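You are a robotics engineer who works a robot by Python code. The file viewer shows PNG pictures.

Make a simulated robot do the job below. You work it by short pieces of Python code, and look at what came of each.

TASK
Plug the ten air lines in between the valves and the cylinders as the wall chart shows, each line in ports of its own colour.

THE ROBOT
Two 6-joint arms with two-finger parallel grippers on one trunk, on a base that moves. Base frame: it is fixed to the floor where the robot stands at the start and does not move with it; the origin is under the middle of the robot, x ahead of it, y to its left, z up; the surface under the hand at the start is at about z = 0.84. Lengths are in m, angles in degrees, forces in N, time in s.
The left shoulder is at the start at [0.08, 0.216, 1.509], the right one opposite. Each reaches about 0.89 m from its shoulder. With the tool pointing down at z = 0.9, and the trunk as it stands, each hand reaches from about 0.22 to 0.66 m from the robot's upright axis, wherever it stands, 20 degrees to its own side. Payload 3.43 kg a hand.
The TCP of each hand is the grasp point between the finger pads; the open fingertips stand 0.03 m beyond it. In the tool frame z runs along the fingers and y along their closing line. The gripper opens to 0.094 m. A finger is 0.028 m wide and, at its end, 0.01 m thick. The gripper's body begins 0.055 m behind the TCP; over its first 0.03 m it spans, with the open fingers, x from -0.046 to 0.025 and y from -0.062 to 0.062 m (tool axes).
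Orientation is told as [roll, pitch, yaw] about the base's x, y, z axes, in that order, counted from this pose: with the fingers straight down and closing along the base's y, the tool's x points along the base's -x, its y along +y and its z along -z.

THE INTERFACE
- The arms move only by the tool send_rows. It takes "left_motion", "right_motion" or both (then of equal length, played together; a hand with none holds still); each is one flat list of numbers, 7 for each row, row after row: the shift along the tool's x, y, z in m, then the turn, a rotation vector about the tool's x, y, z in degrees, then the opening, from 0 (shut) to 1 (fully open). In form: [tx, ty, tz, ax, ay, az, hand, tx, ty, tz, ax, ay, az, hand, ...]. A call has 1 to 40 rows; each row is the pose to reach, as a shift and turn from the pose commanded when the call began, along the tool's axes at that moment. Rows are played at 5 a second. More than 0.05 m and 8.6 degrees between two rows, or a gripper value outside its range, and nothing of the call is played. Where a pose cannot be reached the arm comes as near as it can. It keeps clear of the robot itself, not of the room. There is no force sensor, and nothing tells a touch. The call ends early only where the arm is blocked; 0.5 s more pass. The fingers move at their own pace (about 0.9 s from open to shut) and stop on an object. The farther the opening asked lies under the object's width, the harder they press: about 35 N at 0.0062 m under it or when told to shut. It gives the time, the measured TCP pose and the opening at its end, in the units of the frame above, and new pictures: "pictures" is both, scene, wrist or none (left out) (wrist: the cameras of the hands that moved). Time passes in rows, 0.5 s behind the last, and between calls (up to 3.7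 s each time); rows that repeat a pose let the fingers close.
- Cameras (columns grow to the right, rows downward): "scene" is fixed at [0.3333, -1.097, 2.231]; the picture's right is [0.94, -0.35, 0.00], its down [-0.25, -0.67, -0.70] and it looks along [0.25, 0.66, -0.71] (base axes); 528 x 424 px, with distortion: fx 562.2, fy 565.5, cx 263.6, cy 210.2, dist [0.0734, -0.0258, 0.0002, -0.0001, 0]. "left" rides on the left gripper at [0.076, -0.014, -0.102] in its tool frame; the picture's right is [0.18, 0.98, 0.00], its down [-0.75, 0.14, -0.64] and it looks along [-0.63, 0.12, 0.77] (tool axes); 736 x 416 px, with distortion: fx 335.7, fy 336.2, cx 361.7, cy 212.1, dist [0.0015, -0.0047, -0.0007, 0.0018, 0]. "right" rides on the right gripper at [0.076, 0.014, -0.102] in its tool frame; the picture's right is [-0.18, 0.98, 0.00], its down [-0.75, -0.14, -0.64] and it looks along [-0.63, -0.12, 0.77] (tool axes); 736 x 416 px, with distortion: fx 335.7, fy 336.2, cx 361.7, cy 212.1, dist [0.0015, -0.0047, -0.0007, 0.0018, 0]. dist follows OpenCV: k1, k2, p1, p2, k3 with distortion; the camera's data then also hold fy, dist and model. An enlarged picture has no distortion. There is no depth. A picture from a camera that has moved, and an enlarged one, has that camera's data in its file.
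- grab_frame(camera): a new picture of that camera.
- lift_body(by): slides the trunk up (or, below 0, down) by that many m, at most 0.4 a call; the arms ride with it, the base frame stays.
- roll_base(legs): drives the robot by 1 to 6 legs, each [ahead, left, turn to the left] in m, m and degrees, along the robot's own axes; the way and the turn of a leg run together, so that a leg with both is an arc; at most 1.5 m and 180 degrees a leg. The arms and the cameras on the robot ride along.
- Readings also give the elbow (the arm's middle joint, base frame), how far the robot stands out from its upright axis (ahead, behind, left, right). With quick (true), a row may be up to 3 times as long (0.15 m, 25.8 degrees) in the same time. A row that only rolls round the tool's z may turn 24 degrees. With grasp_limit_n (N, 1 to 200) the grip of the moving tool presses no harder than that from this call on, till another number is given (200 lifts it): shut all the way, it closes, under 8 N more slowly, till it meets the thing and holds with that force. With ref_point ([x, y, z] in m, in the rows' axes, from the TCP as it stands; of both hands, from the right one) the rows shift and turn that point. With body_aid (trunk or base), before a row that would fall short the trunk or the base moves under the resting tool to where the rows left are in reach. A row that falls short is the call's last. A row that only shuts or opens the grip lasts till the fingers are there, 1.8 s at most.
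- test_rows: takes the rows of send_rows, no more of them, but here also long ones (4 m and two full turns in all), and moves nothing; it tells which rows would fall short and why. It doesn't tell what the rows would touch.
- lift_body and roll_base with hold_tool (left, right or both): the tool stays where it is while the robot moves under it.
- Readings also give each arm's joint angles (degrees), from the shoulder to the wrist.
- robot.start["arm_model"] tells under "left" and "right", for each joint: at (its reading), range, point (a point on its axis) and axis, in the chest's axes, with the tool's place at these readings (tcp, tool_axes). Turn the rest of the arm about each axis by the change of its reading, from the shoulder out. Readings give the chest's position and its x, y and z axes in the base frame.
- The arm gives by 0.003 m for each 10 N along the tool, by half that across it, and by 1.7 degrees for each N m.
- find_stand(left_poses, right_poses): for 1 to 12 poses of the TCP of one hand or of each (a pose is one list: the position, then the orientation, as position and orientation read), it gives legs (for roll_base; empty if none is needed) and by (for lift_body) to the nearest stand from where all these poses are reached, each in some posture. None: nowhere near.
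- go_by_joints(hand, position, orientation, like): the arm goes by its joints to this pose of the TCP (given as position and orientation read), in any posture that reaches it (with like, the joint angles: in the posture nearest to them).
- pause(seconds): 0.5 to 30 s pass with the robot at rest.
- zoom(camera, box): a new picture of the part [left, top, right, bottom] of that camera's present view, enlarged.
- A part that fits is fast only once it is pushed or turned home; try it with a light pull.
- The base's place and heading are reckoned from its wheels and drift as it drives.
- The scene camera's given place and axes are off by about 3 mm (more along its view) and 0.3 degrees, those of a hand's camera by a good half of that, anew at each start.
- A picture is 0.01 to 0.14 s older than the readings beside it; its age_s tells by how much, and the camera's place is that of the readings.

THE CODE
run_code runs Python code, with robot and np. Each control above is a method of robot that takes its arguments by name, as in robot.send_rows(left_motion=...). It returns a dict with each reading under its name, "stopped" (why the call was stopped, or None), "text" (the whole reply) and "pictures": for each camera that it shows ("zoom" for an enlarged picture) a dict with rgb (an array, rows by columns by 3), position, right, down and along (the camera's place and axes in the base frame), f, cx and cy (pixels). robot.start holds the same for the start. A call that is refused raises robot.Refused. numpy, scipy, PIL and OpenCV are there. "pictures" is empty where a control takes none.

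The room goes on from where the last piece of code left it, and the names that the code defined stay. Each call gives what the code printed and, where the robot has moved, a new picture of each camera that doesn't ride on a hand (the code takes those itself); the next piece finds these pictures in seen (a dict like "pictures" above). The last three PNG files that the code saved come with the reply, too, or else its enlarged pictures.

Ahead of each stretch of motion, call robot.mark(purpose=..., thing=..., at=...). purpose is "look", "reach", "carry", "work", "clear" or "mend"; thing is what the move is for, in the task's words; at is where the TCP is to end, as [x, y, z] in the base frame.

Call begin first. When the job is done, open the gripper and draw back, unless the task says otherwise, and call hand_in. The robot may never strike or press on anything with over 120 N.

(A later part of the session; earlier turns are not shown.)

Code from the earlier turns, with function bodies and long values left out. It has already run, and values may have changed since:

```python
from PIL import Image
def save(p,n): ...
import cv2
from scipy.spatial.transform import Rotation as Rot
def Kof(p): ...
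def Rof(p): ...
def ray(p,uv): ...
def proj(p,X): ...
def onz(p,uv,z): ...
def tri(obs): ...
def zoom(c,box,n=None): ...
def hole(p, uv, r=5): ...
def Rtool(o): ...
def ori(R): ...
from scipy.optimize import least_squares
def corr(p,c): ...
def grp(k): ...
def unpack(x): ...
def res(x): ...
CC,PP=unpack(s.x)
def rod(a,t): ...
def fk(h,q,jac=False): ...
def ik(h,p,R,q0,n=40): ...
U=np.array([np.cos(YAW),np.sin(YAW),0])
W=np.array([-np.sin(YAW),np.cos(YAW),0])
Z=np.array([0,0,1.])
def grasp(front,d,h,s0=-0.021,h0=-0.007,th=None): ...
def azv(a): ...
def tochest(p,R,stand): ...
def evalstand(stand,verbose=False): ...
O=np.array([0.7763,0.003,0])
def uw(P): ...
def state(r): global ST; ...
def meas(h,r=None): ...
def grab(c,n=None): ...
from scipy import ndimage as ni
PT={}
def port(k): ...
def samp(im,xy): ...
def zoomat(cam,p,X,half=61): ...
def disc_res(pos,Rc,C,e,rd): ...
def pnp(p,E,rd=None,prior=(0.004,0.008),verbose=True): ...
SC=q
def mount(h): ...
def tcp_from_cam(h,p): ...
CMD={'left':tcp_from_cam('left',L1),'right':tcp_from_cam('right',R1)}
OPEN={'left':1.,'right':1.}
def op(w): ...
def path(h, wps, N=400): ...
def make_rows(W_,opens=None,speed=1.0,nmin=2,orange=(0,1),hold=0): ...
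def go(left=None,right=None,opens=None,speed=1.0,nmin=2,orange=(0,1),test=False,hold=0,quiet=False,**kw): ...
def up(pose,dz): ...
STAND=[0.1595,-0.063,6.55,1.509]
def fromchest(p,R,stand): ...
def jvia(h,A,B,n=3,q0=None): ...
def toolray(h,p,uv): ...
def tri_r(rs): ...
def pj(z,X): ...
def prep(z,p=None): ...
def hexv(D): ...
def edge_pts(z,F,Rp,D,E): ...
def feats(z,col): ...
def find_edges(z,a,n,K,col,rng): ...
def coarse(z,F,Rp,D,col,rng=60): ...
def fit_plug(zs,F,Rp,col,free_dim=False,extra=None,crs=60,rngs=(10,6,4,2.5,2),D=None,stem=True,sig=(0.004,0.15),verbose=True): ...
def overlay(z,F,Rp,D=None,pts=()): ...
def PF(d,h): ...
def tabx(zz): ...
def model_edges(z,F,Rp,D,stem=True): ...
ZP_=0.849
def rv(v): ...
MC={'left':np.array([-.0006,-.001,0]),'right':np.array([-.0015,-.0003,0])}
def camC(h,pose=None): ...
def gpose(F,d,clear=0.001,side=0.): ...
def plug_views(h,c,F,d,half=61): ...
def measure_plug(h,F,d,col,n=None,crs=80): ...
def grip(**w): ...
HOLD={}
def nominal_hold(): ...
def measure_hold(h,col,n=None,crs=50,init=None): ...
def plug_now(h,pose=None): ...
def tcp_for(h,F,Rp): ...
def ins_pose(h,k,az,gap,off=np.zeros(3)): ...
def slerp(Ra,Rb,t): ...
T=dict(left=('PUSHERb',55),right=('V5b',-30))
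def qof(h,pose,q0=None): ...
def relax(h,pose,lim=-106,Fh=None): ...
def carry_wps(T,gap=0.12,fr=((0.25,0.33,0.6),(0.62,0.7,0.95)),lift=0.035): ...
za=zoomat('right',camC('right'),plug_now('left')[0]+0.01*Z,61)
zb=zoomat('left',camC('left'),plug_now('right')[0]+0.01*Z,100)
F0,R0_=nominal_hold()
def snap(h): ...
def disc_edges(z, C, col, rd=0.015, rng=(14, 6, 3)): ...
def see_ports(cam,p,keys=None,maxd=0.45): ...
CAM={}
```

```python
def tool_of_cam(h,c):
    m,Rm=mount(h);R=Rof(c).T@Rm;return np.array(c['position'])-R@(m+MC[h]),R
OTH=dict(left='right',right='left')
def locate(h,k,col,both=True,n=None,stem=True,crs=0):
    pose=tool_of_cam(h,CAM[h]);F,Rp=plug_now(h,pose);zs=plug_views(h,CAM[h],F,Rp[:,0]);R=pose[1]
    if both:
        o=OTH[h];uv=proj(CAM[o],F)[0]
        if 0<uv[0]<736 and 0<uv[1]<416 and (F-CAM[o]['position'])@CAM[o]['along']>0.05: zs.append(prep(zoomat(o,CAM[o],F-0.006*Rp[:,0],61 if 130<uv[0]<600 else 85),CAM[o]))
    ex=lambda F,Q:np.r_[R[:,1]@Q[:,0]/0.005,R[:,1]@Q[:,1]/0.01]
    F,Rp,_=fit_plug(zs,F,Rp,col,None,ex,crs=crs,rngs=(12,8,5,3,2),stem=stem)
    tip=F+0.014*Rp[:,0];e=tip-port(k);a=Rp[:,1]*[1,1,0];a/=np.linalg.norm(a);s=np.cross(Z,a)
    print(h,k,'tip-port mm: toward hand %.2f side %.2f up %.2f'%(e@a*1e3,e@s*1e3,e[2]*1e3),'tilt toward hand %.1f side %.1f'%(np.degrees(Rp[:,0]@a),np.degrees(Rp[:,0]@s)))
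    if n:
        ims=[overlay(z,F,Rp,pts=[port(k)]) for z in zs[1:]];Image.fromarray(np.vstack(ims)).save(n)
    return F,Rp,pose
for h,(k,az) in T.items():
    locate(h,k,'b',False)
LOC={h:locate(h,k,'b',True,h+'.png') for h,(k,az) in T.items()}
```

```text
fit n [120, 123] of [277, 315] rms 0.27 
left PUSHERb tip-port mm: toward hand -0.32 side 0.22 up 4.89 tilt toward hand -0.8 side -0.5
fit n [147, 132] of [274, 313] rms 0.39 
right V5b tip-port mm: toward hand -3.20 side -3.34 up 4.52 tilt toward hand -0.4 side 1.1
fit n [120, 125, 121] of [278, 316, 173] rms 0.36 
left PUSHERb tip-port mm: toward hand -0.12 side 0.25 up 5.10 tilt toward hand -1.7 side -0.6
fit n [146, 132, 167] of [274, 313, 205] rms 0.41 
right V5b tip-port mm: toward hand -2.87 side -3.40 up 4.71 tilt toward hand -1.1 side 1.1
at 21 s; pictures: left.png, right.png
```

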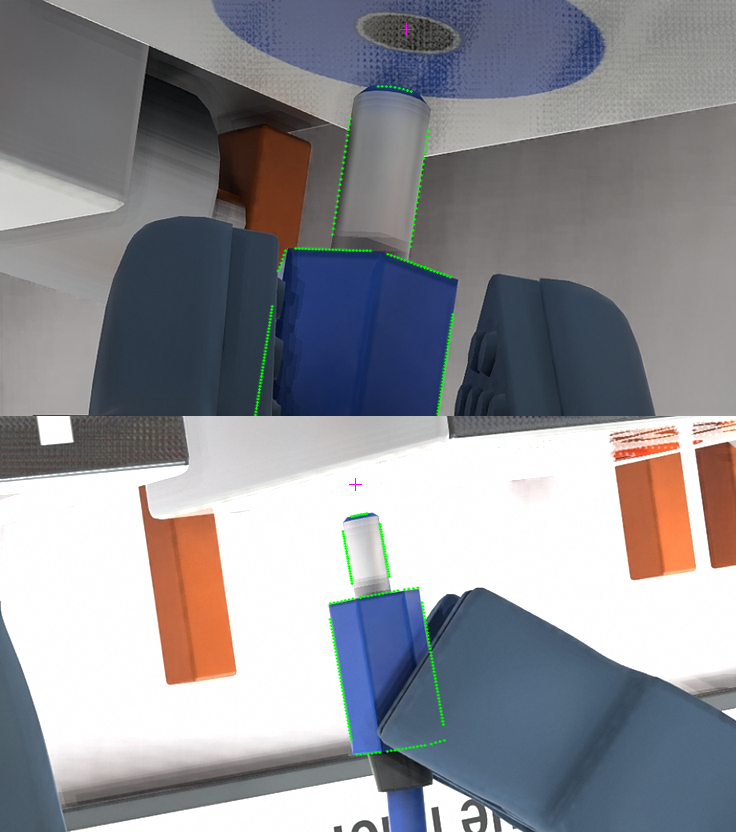

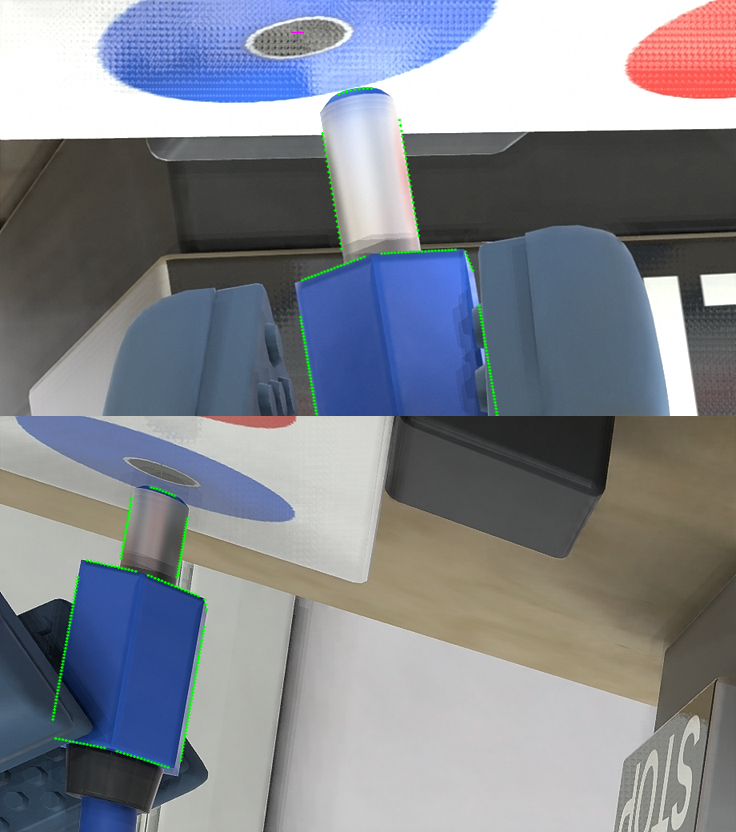

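```python
def aligned(h,k,gap,tilt=True):
    F,Rp,pose=LOC[h];tip=F+0.014*Rp[:,0];dR=np.eye(3)
    if tilt:
        ax=np.cross(Rp[:,0],-Z);dR=Rot.from_rotvec(ax).as_matrix()
    p,R=CMD[h];off=pose[0]-p;tipc=tip-off
    return port(k)+gap*Z-off+dR@(p-tipc),dR@R
def register(hs=('left','right'),skip=()):
    for h in hs:
        c=camC(h);c['position']=c['position']+OFF[h];E=see_ports(h,c,[k for k in PT if k not in skip and k not in DONE])
        CAM[h]=pnp(c,E,0.015,prior=(0.002,0.003),verbose=False);OFF[h]=tool_of_cam(h,CAM[h])[0]-CMD[h][0]
        print(h,'discs',{k:len(v) for k,v in E.items()},'off mm',(OFF[h]*1e3).round(2))
def look(T,col,both=True,pics=True,stem=True):
    register(list(T) if not both else ('left','right'))
    for h,(k,az) in T.items():
        LOC[h]=locate(h,k,col,both,h+'.png' if pics else None,stem=stem)
        F,Rp,(p,R)=LOC[h];HOLD[h]=(R.T@(F-p),R.T@Rp);F0,R0_=nominal_hold()
        print('   hold s,h,side',((HOLD[h][0]-F0)@R0_*1e3).round(2),'theta',np.degrees(np.arctan2(HOLD[h][1][0,0],HOLD[h][1][2,0])).round(1))
DONE=[];OFF={h:LOC[h][2][0]-CMD[h][0] for h in T}
r=go(**{h:aligned(h,k,0.0015) for h,(k,az) in T.items()},nmin=2)
look(T,'b')
```

```text
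left n 2 err [-0.8 -0.1  0.2] [-0.3 -0.1  0.1] open 0.0135 J [-10.1, 37.8, 0.0, 54.5, 39.5, -59.2, -55.1]
right n 2 err [-0.4  1.6 -0.7] [ 0.2  0.  -0.1] open 0.0135 J [16.1, 6.5, 0.0, 97.0, 37.0, -68.8, -48.1]
left discs {'V5r': 95, 'V5b': 149, 'PUSHERr': 159, 'PUSHERb': 149, 'LIFTr': 160, 'LIFTb': 160, 'STOPr': 160} off mm [-0.17 -0.37  0.74]
right discs {'V2b': 159, 'V3r': 142, 'V3b': 84, 'V4r': 147, 'V4b': 157, 'V5r': 160, 'V5b': 147} off mm [0.57 3.01 0.03]
fit n [120, 129, 137] of [279, 316, 173] rms 0.38 
left PUSHERb tip-port mm: toward hand 0.07 side -0.01 up 2.43 tilt toward hand -0.3 side 0.1
   hold s,h,side [-1.05  0.5   0.37] theta 49.5
fit n [146, 120, 138] of [275, 313, 200] rms 0.46 
right V5b tip-port mm: toward hand 0.49 side 1.07 up 2.06 tilt toward hand -0.2 side -0.1
   hold s,h,side [ 0.1  -1.42 -0.67] theta 50.1
at 21 s; pictures: scene, left.png, right.png
```

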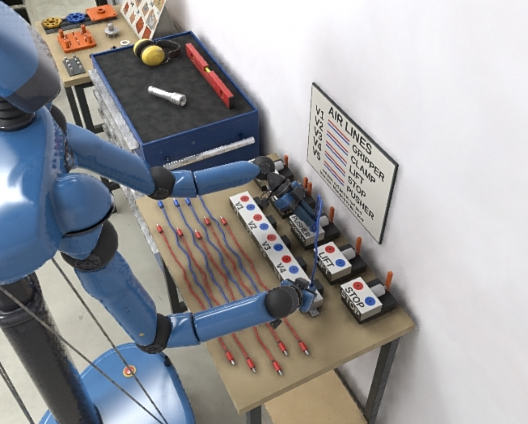

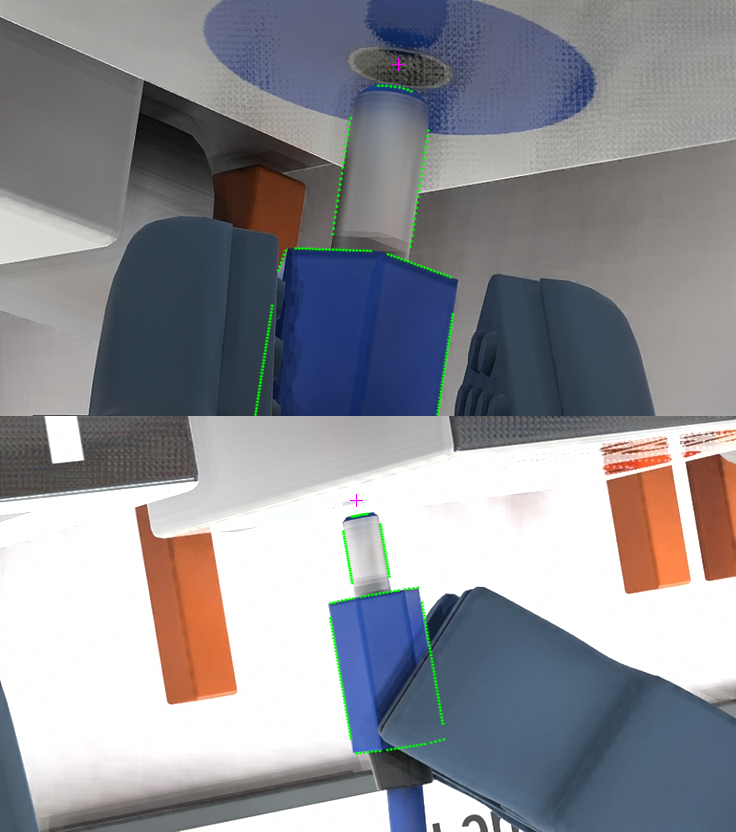

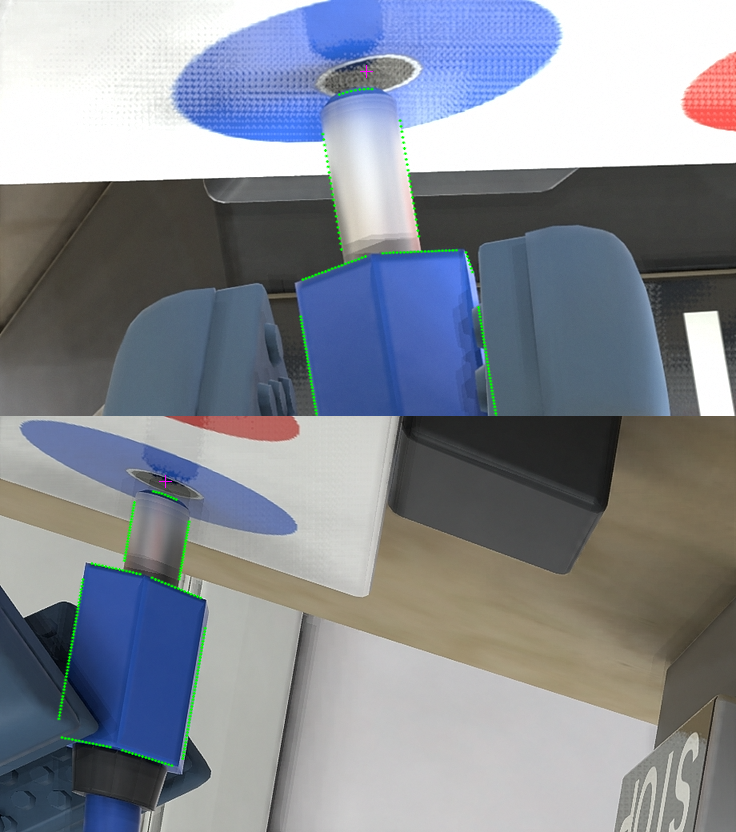

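```python
look(T,'b',pics=False)
robot.mark(purpose='work',thing='press blue line plugs into V5 and PUSHER',at=[float(x) for x in aligned('left','PUSHERb',-0.014)[0]])
r=go(**{h:[aligned(h,k,0.001,False),aligned(h,k,-0.005,False)] for h,(k,az) in T.items()},nmin=4)
look(T,'b',stem=False)
```

```text
left discs {'V5r': 95, 'V5b': 149, 'PUSHERr': 159, 'PUSHERb': 149, 'LIFTr': 160, 'LIFTb': 160, 'STOPr': 160} off mm [-0.18 -0.36  0.74]
right discs {'V2b': 158, 'V3r': 130, 'V3b': 44, 'V4r': 135, 'V4b': 156, 'V5r': 160, 'V5b': 147} off mm [0.62 3.03 0.01]
fit n [120, 128, 121] of [279, 316, 173] rms 0.36 
left PUSHERb tip-port mm: toward hand 0.00 side -0.02 up 2.44 tilt toward hand -0.4 side 0.0
   hold s,h,side [-1.05  0.46  0.38] theta 49.4
fit n [147, 128, 141] of [276, 313, 200] rms 0.48 
right V5b tip-port mm: toward hand 0.49 side 1.08 up 2.06 tilt toward hand -0.2 side -0.1
   hold s,h,side [ 0.09 -1.37 -0.68] theta 50.1
left n 4 err [-1.3 -1.7  0.3] [-0.2 -0.   0.2] open 0.0135 J [-10.1, 38.2, 0.0, 52.6, 39.9, -58.1, -56.0]
right n 4 err [-0.9  0.3  1.2] [ 0.2 -0.4  0. ] open 0.0135 J [16.0, 6.1, 0.0, 96.1, 37.4, -67.4, -49.0]
left discs {'V5r': 115, 'V5b': 149, 'PUSHERr': 159, 'PUSHERb': 135, 'LIFTr': 160, 'LIFTb': 160} off mm [ 0.29 -0.47  1.8 ]
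right discs {'V3r': 150, 'V3b': 108, 'V4r': 92, 'V4b': 158, 'V5r': 158, 'V5b': 145} off mm [0.08 2.72 1.21]
fit n [113, 80, 82] of [225, 263, 119] rms 0.35 
left PUSHERb tip-port mm: toward hand 0.03 side -0.17 up -3.95 tilt toward hand -0.1 side 0.2
   hold s,h,side [-1.1   0.71  0.32] theta 49.6
fit n [129, 78, 119] of [221, 261, 147] rms 0.35 
right V5b tip-port mm: toward hand -0.03 side -0.07 up -3.65 tilt toward hand -0.8 side -0.1
   hold s,h,side [ 0.12 -1.67 -0.51] theta 49.8
at 23 s; pictures: scene, left.png, right.png
```

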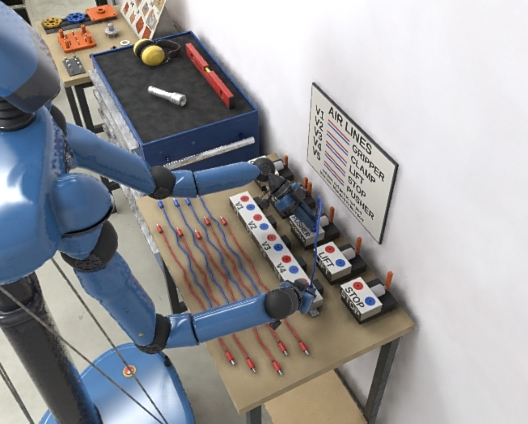

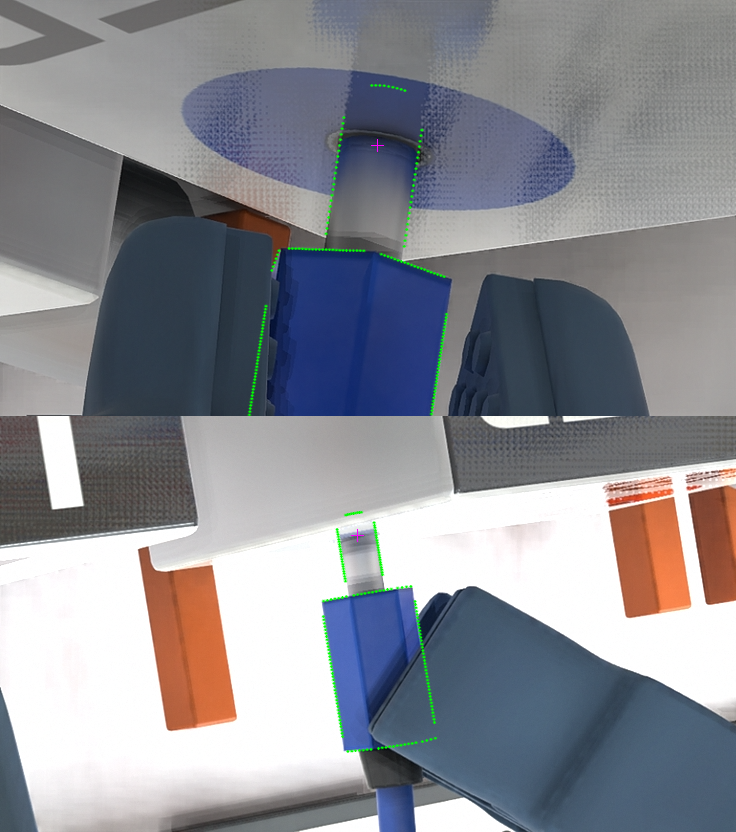

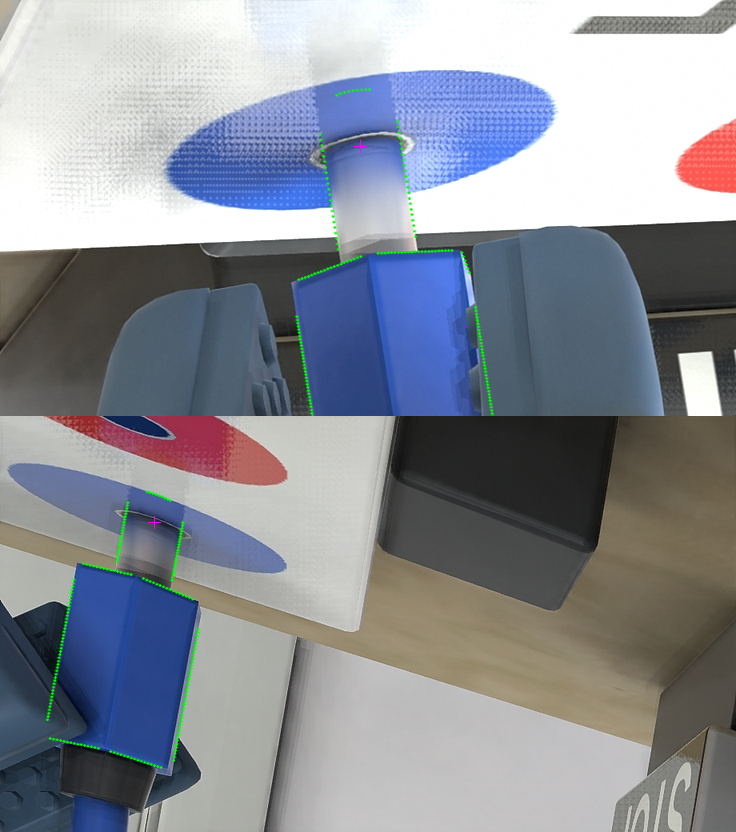

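```python
r=go(**{h:aligned(h,k,-0.0155,False) for h,(k,az) in T.items()},nmin=4)
look(T,'b',stem=False)
```

```text
left n 4 err [-2.1  0.3  7.1] [-0.7 -0.7  0.3] open 0.0135 J [-10.0, 38.4, 0.0, 50.6, 41.3, -56.3, -57.9]
right n 4 err [-1.1 -0.3  7. ] [ 0.5 -1.  -0.2] open 0.0135 J [16.2, 6.0, 0.0, 94.5, 38.6, -65.7, -50.6]
left discs {'V5r': 108, 'PUSHERr': 137, 'LIFTr': 155, 'LIFTb': 125} off mm [-0.04 -0.06  7.69]
right discs {'V4r': 89, 'V4b': 150, 'V5r': 157, 'V5b': 109} off mm [-0.19  2.52  6.71]
fit n [110, 81, 83] of [227, 264, 119] rms 0.34 
left PUSHERb tip-port mm: toward hand 0.58 side -0.15 up -9.13 tilt toward hand -0.6 side -0.1
   hold s,h,side [-1.24  1.3   0.25] theta 49.9
fit n [112, 53, 121] of [221, 261, 147] rms 0.31 
right V5b tip-port mm: toward hand -0.09 side -0.03 up -9.49 tilt toward hand -1.8 side 0.0
   hold s,h,side [ 0.01 -1.42 -0.46] theta 49.7
at 24 s; pictures: scene, left.png, right.png
```

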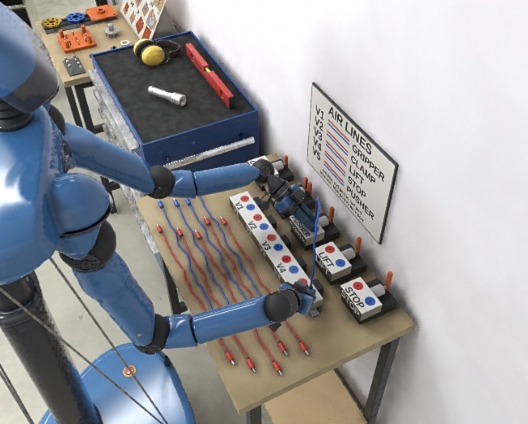

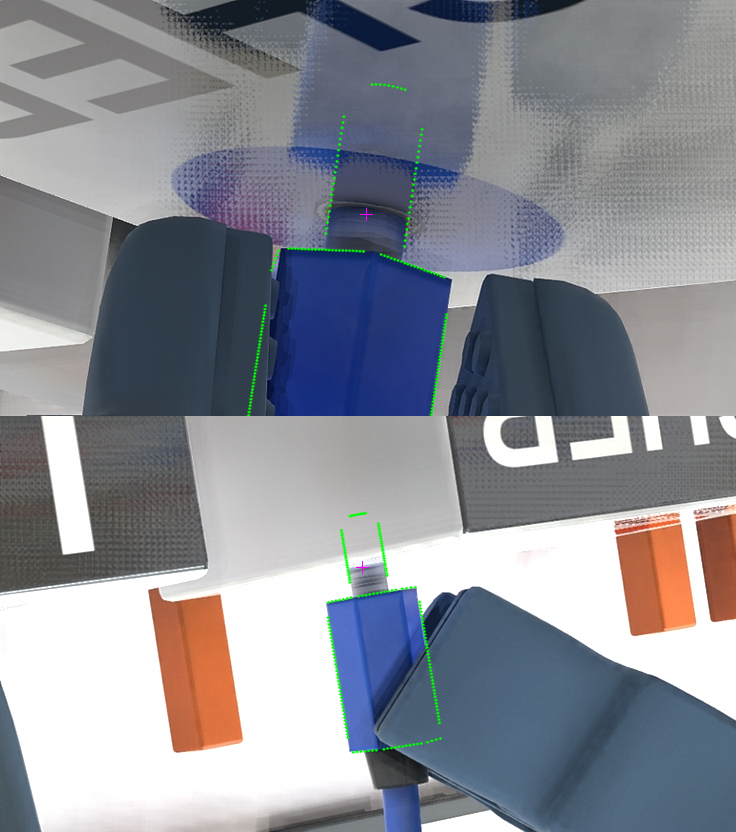

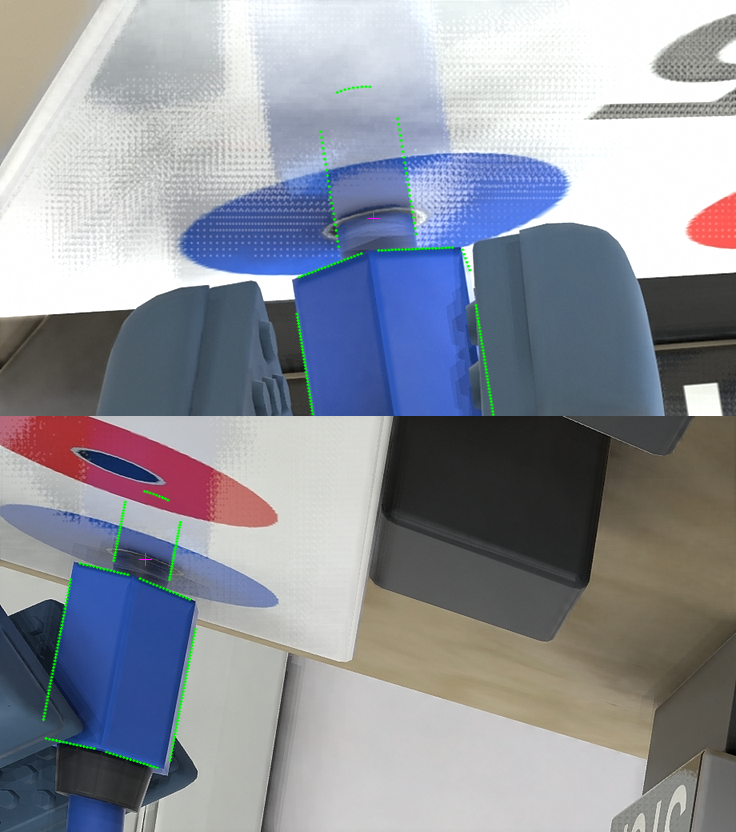

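```python
def nudge(h,dz=0,away=0,tilt=0,side=0):
    p,R=CMD[h];F,Rp=plug_now(h);a=Rp[:,1]*[1,1,0];a/=np.linalg.norm(a);s=np.cross(Z,a)
    dR=Rot.from_rotvec(np.radians(tilt)*np.cross(-Z,a)).as_matrix()   # + swings the tip toward the hand
    return F+dR@(p-F)+dz*Z-away*a+side*s,dR@R
r=go(**{h:nudge(h,-0.003,0.0018,1.2) for h in T},nmin=2)
look(T,'b',stem=False)
```

```text
left n 2 err [-0.7  1.   4.9] [-0.4 -0.7  0.2] open 0.0135 J [-10.3, 39.1, 0.0, 49.4, 40.0, -56.5, -57.5]
right n 2 err [-2.6 -1.1  5. ] [ 0.5 -0.5  0.3] open 0.0135 J [15.9, 6.7, 0.0, 93.8, 37.4, -66.8, -49.9]
left discs {'V5r': 118, 'V5b': 100, 'PUSHERr': 160, 'LIFTr': 156, 'LIFTb': 160} off mm [-1.09  0.89  6.26]
right discs {'V3b': 141, 'V4r': 95, 'V4b': 154, 'V5r': 158, 'V5b': 42} off mm [-1.13  1.63  5.48]
fit n [91, 36, 62] of [222, 263, 120] rms 0.33 
left PUSHERb tip-port mm: toward hand 0.32 side -0.15 up -13.88 tilt toward hand 1.0 side -0.3
   hold s,h,side [-0.99  0.98  0.31] theta 50.1
fit n [86, 28, 91] of [221, 261, 150] rms 0.37 
right V5b tip-port mm: toward hand -0.13 side -0.25 up -13.92 tilt toward hand -0.2 side -0.5
   hold s,h,side [ 0.03 -1.5  -0.41] theta 49.8
at 25 s; pictures: scene, left.png, right.png
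```

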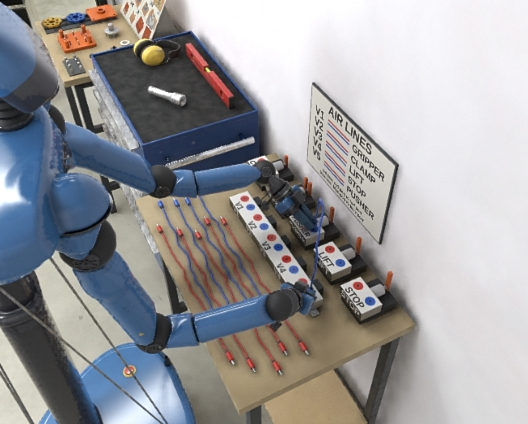

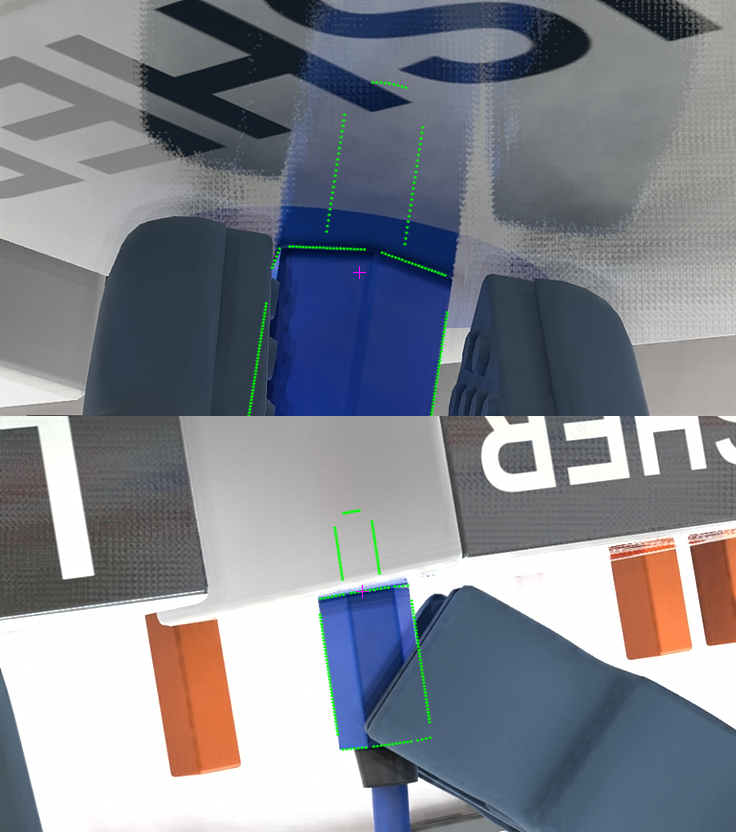

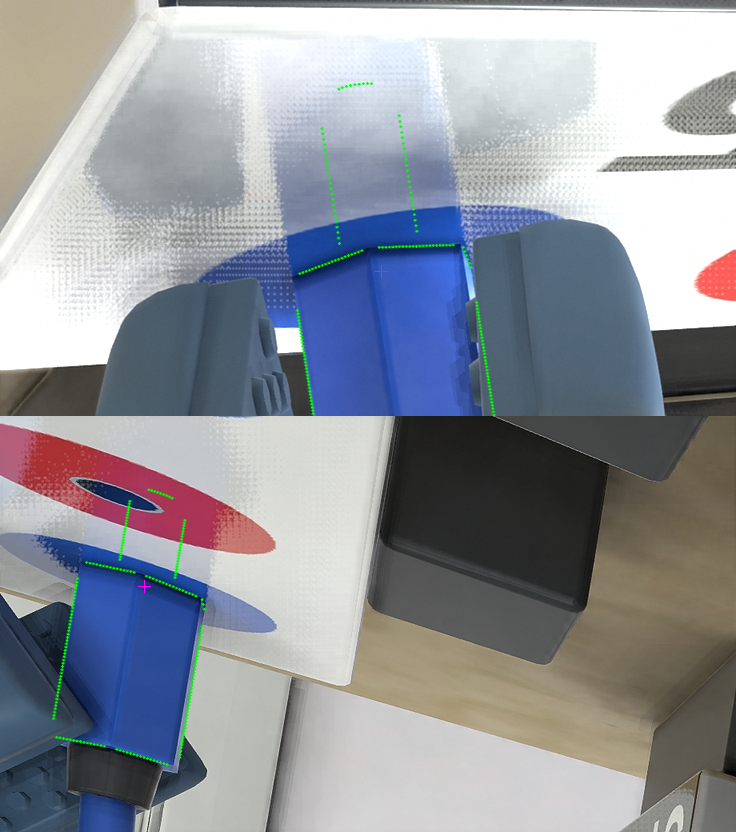

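```python
r=go(**{h:nudge(h,0.0077,-0.0020,-1.2) for h in T},nmin=2)
look(T,'b',stem=False)
```

```text
left n 2 err [ 1.1 -0.5 -2.5] [-0.1  0.2  0.1] open 0.0135 J [-10.1, 38.4, 0.0, 50.8, 40.4, -57.1, -57.3]
right n 2 err [-0.6  0.3 -2.2] [-0.1  0.1  0.2] open 0.0135 J [16.0, 6.3, 0.0, 94.6, 37.6, -66.9, -50.0]
left discs {'V5r': 120, 'V5b': 99, 'PUSHERr': 135, 'LIFTr': 151, 'LIFTb': 160} off mm [ 0.83 -0.65 -1.11]
right discs {'V3r': 149, 'V3b': 124, 'V4r': 119, 'V4b': 152, 'V5r': 159, 'V5b': 39} off mm [ 0.79  2.98 -1.62]
fit n [91, 36, 61] of [226, 263, 119] rms 0.32 
left PUSHERb tip-port mm: toward hand 0.28 side -0.13 up -13.92 tilt toward hand 0.6 side 0.2
   hold s,h,side [-0.99  1.01  0.3 ] theta 50.0
fit n [89, 28, 91] of [221, 261, 150] rms 0.35 
right V5b tip-port mm: toward hand -0.09 side -0.19 up -13.87 tilt toward hand -0.3 side -0.5
   hold s,h,side [ 0.07 -1.68 -0.43] theta 49.8
at 26 s; pictures: scene, left.png, right.png
```

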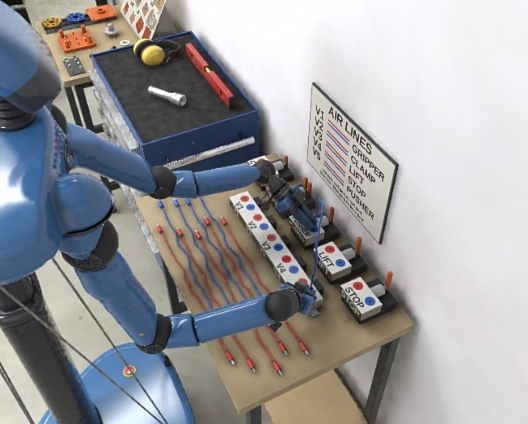

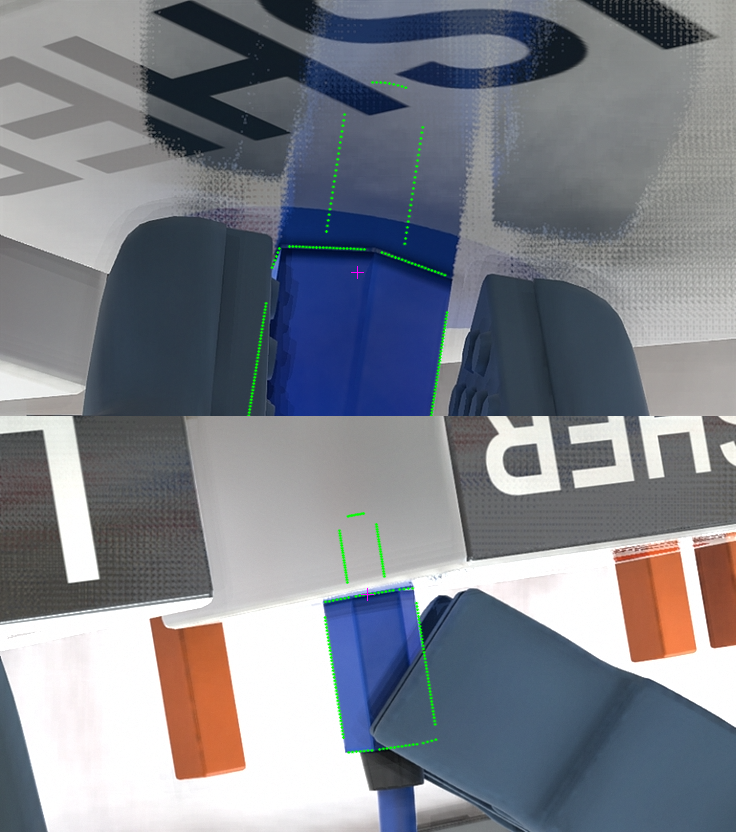

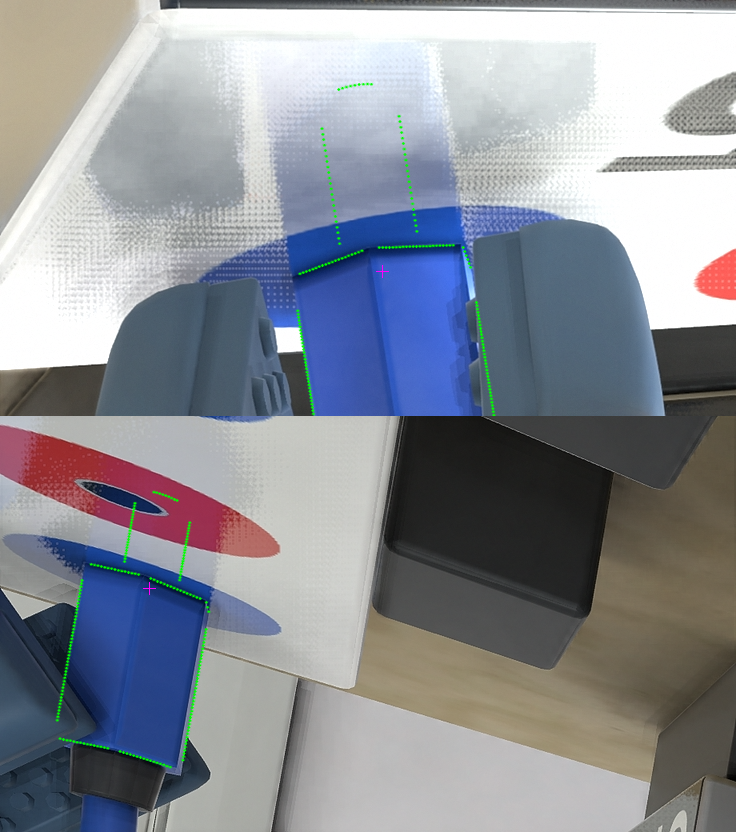

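```python
from scipy.optimize import minimize
def elastica(A,ta,B,tb,L=0.50,n=24,g=0.0):
    # hose from A (leaving along ta) to B (leaving B along tb)
    s=np.linspace(0,1,n+1)[:,None];best=None
    lo,hi=0.0,1.5
    for _ in range(25):
        k=(lo+hi)/2;P=(1-s)**3*A+3*s*(1-s)**2*(A+k*ta)+3*s**2*(1-s)*(B+k*tb)+s**3*B
        if np.linalg.norm(np.diff(P,axis=0),axis=1).sum()>L: hi=k
        else: lo=k
    l=np.r_[0,np.cumsum(np.linalg.norm(np.diff(P,axis=0),axis=1))];return np.stack([np.interp(np.linspace(0,l[-1],50),l,P[:,i]) for i in range(3)],1)
def arch(k1,k2):
    A,B=port(k1),port(k2);C=elastica(A+0.034*Z,Z,B+0.034*Z,Z)
    return np.vstack([A+np.outer([.007,.02],Z),C,B+np.outer([.02,.007],Z)])
ARCH={'V5b':arch('V5b','PUSHERb')}
def hand_spheres(h,pose,w=0.022,q=None):
    p,R=pose;s=-1 if h=='left' else 1;L=[]
    for z in (0.022,0.008,-0.008,-0.024,-0.04):
        t=0.005 if z>0 else 0.009
        for y in (-1,1):
            for x in (-0.007,0.007): L.append((x,y*(w/2+t),z,t+0.002))
    for z in (-0.075,-0.1):
        for y in (-0.045,-0.015,0.015,0.045): L.append((0,y,z,0.025))
    L+=[(-0.028,0,-0.09,0.02),(-0.028,0,-0.12,0.02),(0,0,-0.135,0.04),(0,0,-0.17,0.04),(0,0,-0.205,0.047),(0.083,s*0.015,-0.112,0.021),(0.06,s*0.011,-0.125,0.012)]
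    L=np.array(L);S=np.c_[p+L[:,:3]@R.T,L[:,3]]
    q,e,m,P=qof(h,pose,q);x,y,hd,z=STAND;P=P@rod(Z,np.radians(hd)).T+[x,y,z];t=np.linspace(0.12,1,8)[:,None]
    S=np.vstack([S,np.c_[P[4]+t*(P[2]-P[4]),np.full(8,0.045)]]);return S,q,(m if e<1e-3 else -99)
BOX=[(-0.33,0.23,-0.44,0.44,0.8425),(-0.046,0.024,-0.256,0.256,0.8775),(0.02,0.05,-0.22,0.22,0.868)]
for i in range(5):
    wc=0.31-0.155*i;BOX+=[(0.08,0.148,wc-0.053,wc+0.053,0.9075),(0.148,0.215,wc-0.02,wc+0.02,0.905),(0.197,0.215,wc-0.022,wc+0.022,0.945)]
BOX+=[(0.235,0.5,-2,2,3.),(-0.22,0.25,0.52,1.2,0.96),(-0.21,0.18,0.48,0.53,0.895)]
BOX=np.array(BOX)
def box_clear(S):
    X=np.c_[(S[:,:3]-O)@np.c_[U,W],S[:,2]][:,None];d=np.stack([np.maximum(np.maximum(BOX[:,0]-X[...,0],X[...,0]-BOX[:,1]),0),np.maximum(np.maximum(BOX[:,2]-X[...,1],X[...,1]-BOX[:,3]),0),np.maximum(X[...,2]-BOX[:,4],0)],-1)
    return (np.linalg.norm(d,axis=2)-S[:,3:4]).min()
def arch_clear(S,skip=(),AR=None):
    AR=ARCH if AR is None else AR;best=(9,None)
    for k,C in AR.items():
        if k in skip: continue
        d=(np.linalg.norm(S[:,None,:3]-C[None],axis=2)-S[:,3:4]).min()-0.003
        if d<best[0]: best=(d,k)
    return best
def rows_to_poses(h,rows):
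    p0,R0=CMD[h];return [(p0+R0@r[:3],R0@Rot.from_rotvec(np.radians(r[3:6])).as_matrix()) for r in rows]
def check(w,opens=None,speed=1.0,w_=0.022,every=2):
    rows=make_rows({h:(v if isinstance(v,list) else [v]) for h,v in w.items()},opens,speed);P={h:rows_to_poses(h,rows[h]) for h in rows};n=len(list(P.values())[0]);q={h:None for h in P};out=[]
    for i in range(n):
        S={};line='%2d'%i
        for h in P:
            S[h],q[h],m=hand_spheres(h,P[h][i],w_,q[h]);a=arch_clear(S[h]);line+=' | %s m%3d box %3d arch %3d %s'%(h[0],m,box_clear(S[h])*1e3,min(a[0],.999)*1e3,a[1])
        if len(S)==2: line+=' | hands %d'%((np.linalg.norm(S['left'][:,None,:3]-S['right'][None,:,:3],axis=2)-S['left'][:,3:4]-S['right'][:,3]).min()*1e3)
        if i%every==0 or i==n-1: print(line)
def scene_plug(k,col,n=None):
    d=W if k[0]=='L' else -W;F=PP[k]-0.013*d;F[2]=ZP_;z=prep(zoomat('scene',SC,F,44),SC)
    ex=lambda F,R:np.r_[(F[2]-ZP_)/1e-4,R[2,0]/0.005,R[2,2]/0.01]
    F,Rp,_=fit_plug([z],F,PF(d,Z),col,None,ex,crs=15,rngs=(5,4,3,2),verbose=True)
    if n: Image.fromarray(overlay(z,F,Rp)).save(n)
    d=Rp[:,0]*[1,1,0];print(k,F,uw(F),d@U);return F,d/np.linalg.norm(d)
GL=scene_plug('L1','r','a.png');GR=scene_plug('R1','r','b.png')
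z=prep(zoom('scene',[230,150,380,320]),SC);im=np.ascontiguousarray(z['rgb']).copy()
for p in pj(z,ARCH['V5b']): cv2.circle(im,(int(p[0]),int(p[1])),1,(0,255,0),-1)
Image.fromarray(im).save('c.png')
def back(h,d,dz=0): p,R=CMD[h];return p-d*R[:,2]+dz*Z,R
def transit(h,B,zmid=0.97,b=0.04,via=None):
    A=back(h,b,0.005);B1=relax(h,up(B,0.03),-110);qa=qof(h,A)[0];qb=qof(h,B1,qa)[0];w=[A]
    for i,t in enumerate((0.33,0.68)):
        R=fromchest(*fk(h,qa+(qb-qa)*t),STAND)[1];p=A[0]+(B1[0]-A[0])*(t+0.08);p[2]=max(p[2],zmid-0.02*i)
        if via is not None: p=p+via[i]
        w.append(relax(h,(p,R),-106))
    return w+[B1,B]
HOV=0.02
w=dict(left=transit('left',gpose(*GL,HOV,0.0015)),right=transit('right',gpose(*GR,HOV)))
check(w)
```

```text
fit n [48] of [75] rms 0.39 
L1 [0.6578 0.1865 0.849 ] [-0.0972  0.1956  0.849 ] 0.04987369119173823
fit n [77] of [86] rms 0.23 
R1 [ 0.7218 -0.3702  0.849 ] [-0.096  -0.3647  0.849 ] -0.0010698131055620573
 0 | l m 53 box  21 arch  14 V5b | r m 44 box  21 arch  18 V5b | hands 225
 2 | l m 47 box  36 arch  39 V5b | r m 39 box  43 arch  37 V5b | hands 253
 4 | l m 40 box  35 arch  65 V5b | r m 33 box  54 arch  49 V5b | hands 274
 6 | l m 30 box  42 arch  93 V5b | r m 24 box  62 arch  61 V5b | hands 297
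 8 | l m 21 box  59 arch 124 V5b | r m 17 box  68 arch  73 V5b | hands 315
10 | l m 14 box  55 arch 157 V5b | r m 13 box  70 arch  85 V5b | hands 315
12 | l m 10 box  46 arch 169 V5b | r m 11 box  74 arch  93 V5b | hands 278
14 | l m  8 box  43 arch 181 V5b | r m 10 box  72 arch  81 V5b | hands 233
16 | l m  5 box  39 arch 192 V5b | r m 10 box  68 arch  65 V5b | hands 185
18 | l m  4 box  39 arch 193 V5b | r m 11 box  61 arch  52 V5b | hands 153
20 | l m  5 box  30 arch 187 V5b | r m 13 box  44 arch  47 V5b | hands 141
21 | l m  6 box  23 arch 180 V5b | r m 16 box  23 arch  44 V5b | hands 140
at 26 s; pictures: a.png, b.png, c.png
```

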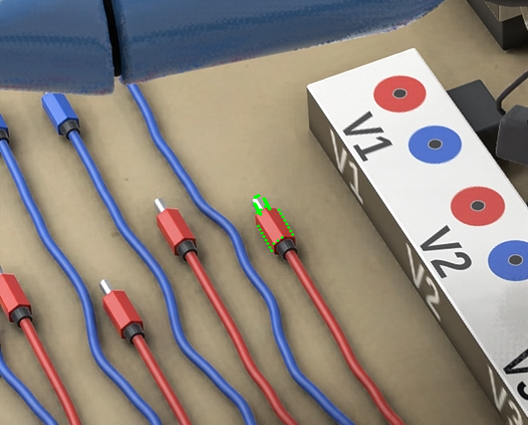

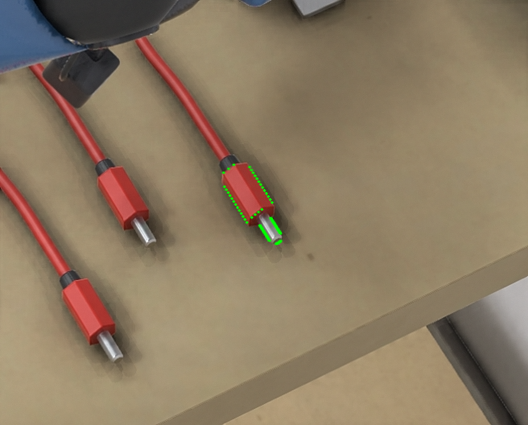

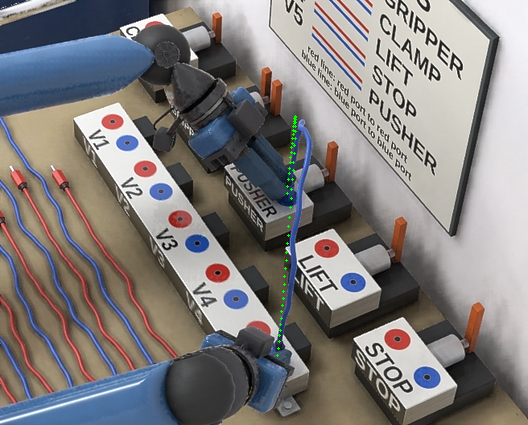

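```python
def go(left=None,right=None,opens=None,speed=1.0,nmin=2,orange=(0,1),test=False,hold=0,quiet=False,pre=None,**kw):
    W_={h:(w if isinstance(w,list) else [w]) for h,w in (('left',left),('right',right)) if w is not None}
    old=dict(OPEN)
    if pre: OPEN.update({h:op(v) for h,v in pre.items()})
    rows=make_rows(W_,opens,speed,nmin,orange,hold)
    if pre: rows={h:np.vstack([np.r_[np.zeros(6),OPEN[h]],v]) for h,v in rows.items()}
    OPEN.update(old)
    args={h+'_motion':[float(x) for x in v.ravel()] for h,v in rows.items()}
    t=robot.test_rows(**args)
    if test or 'short' in t['text']:
        print('rows',len(list(rows.values())[0]),t['text']);
        if test: return None
        raise RuntimeError('not reachable')
    r=state(robot.send_rows(**args,**kw))
    for h in W_:
        CMD[h]=(np.array(W_[h][-1][0]),np.array(W_[h][-1][1]));OPEN[h]=float(rows[h][-1,6])
        p,R=meas(h)
        if not quiet: print(h,'n',len(rows[h]),'err',((p-CMD[h][0])*1000).round(1),np.degrees(Rot.from_matrix(R@CMD[h][1].T).as_rotvec()).round(1),'open',r[h+'_opening'],'trunk',r['trunk travel left (down, up)'][1])
    if r['stopped']: print('STOPPED',r['stopped'],r['text']);raise RuntimeError('stopped')
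    return r
DONE+=['V5b','PUSHERb']
POFF=np.array([0,-0.0014,0])
GL=(GL[0]+POFF,W.copy());GR=(GR[0]+POFF,-W)
w=dict(left=transit('left',gpose(*GL,HOV,0.001)),right=transit('right',gpose(*GR,HOV)))
robot.mark(purpose='reach',thing='red air line for V5 to PUSHER',at=[float(x) for x in gpose(*GL)[0]])
r=go(**w,pre=dict(left=0.021,right=0.021),speed=0.9)
GL=measure_plug('left',*GL,'r','left.png');GR=measure_plug('right',*GR,'r','right.png')
zoom('scene',[190,150,380,340],'c.png');
```

```text
left n 25 err [-1.4 -1.8 -1.3] [-0.2  0.1 -0.2] open 0.0206 trunk 0.135
right n 25 err [0.8 2.6 0.3] [ 0.1  0.  -0.1] open 0.0205 trunk 0.135
fit n [176, 131] of [251, 286] rms 0.17 
left plug [0.6584 0.1853 0.8496] d [-0.1216  0.9926  0.003 ] h [-0.0007 -0.0031  1.    ]
fit n [151, 165] of [251, 285] rms 0.23 
right plug [ 0.7218 -0.3725  0.8483] d [ 0.1068 -0.9941  0.0182] h [0.0105 0.0194 0.9998]
at 32 s; pictures: scene, left.png, right.png, c.png
```

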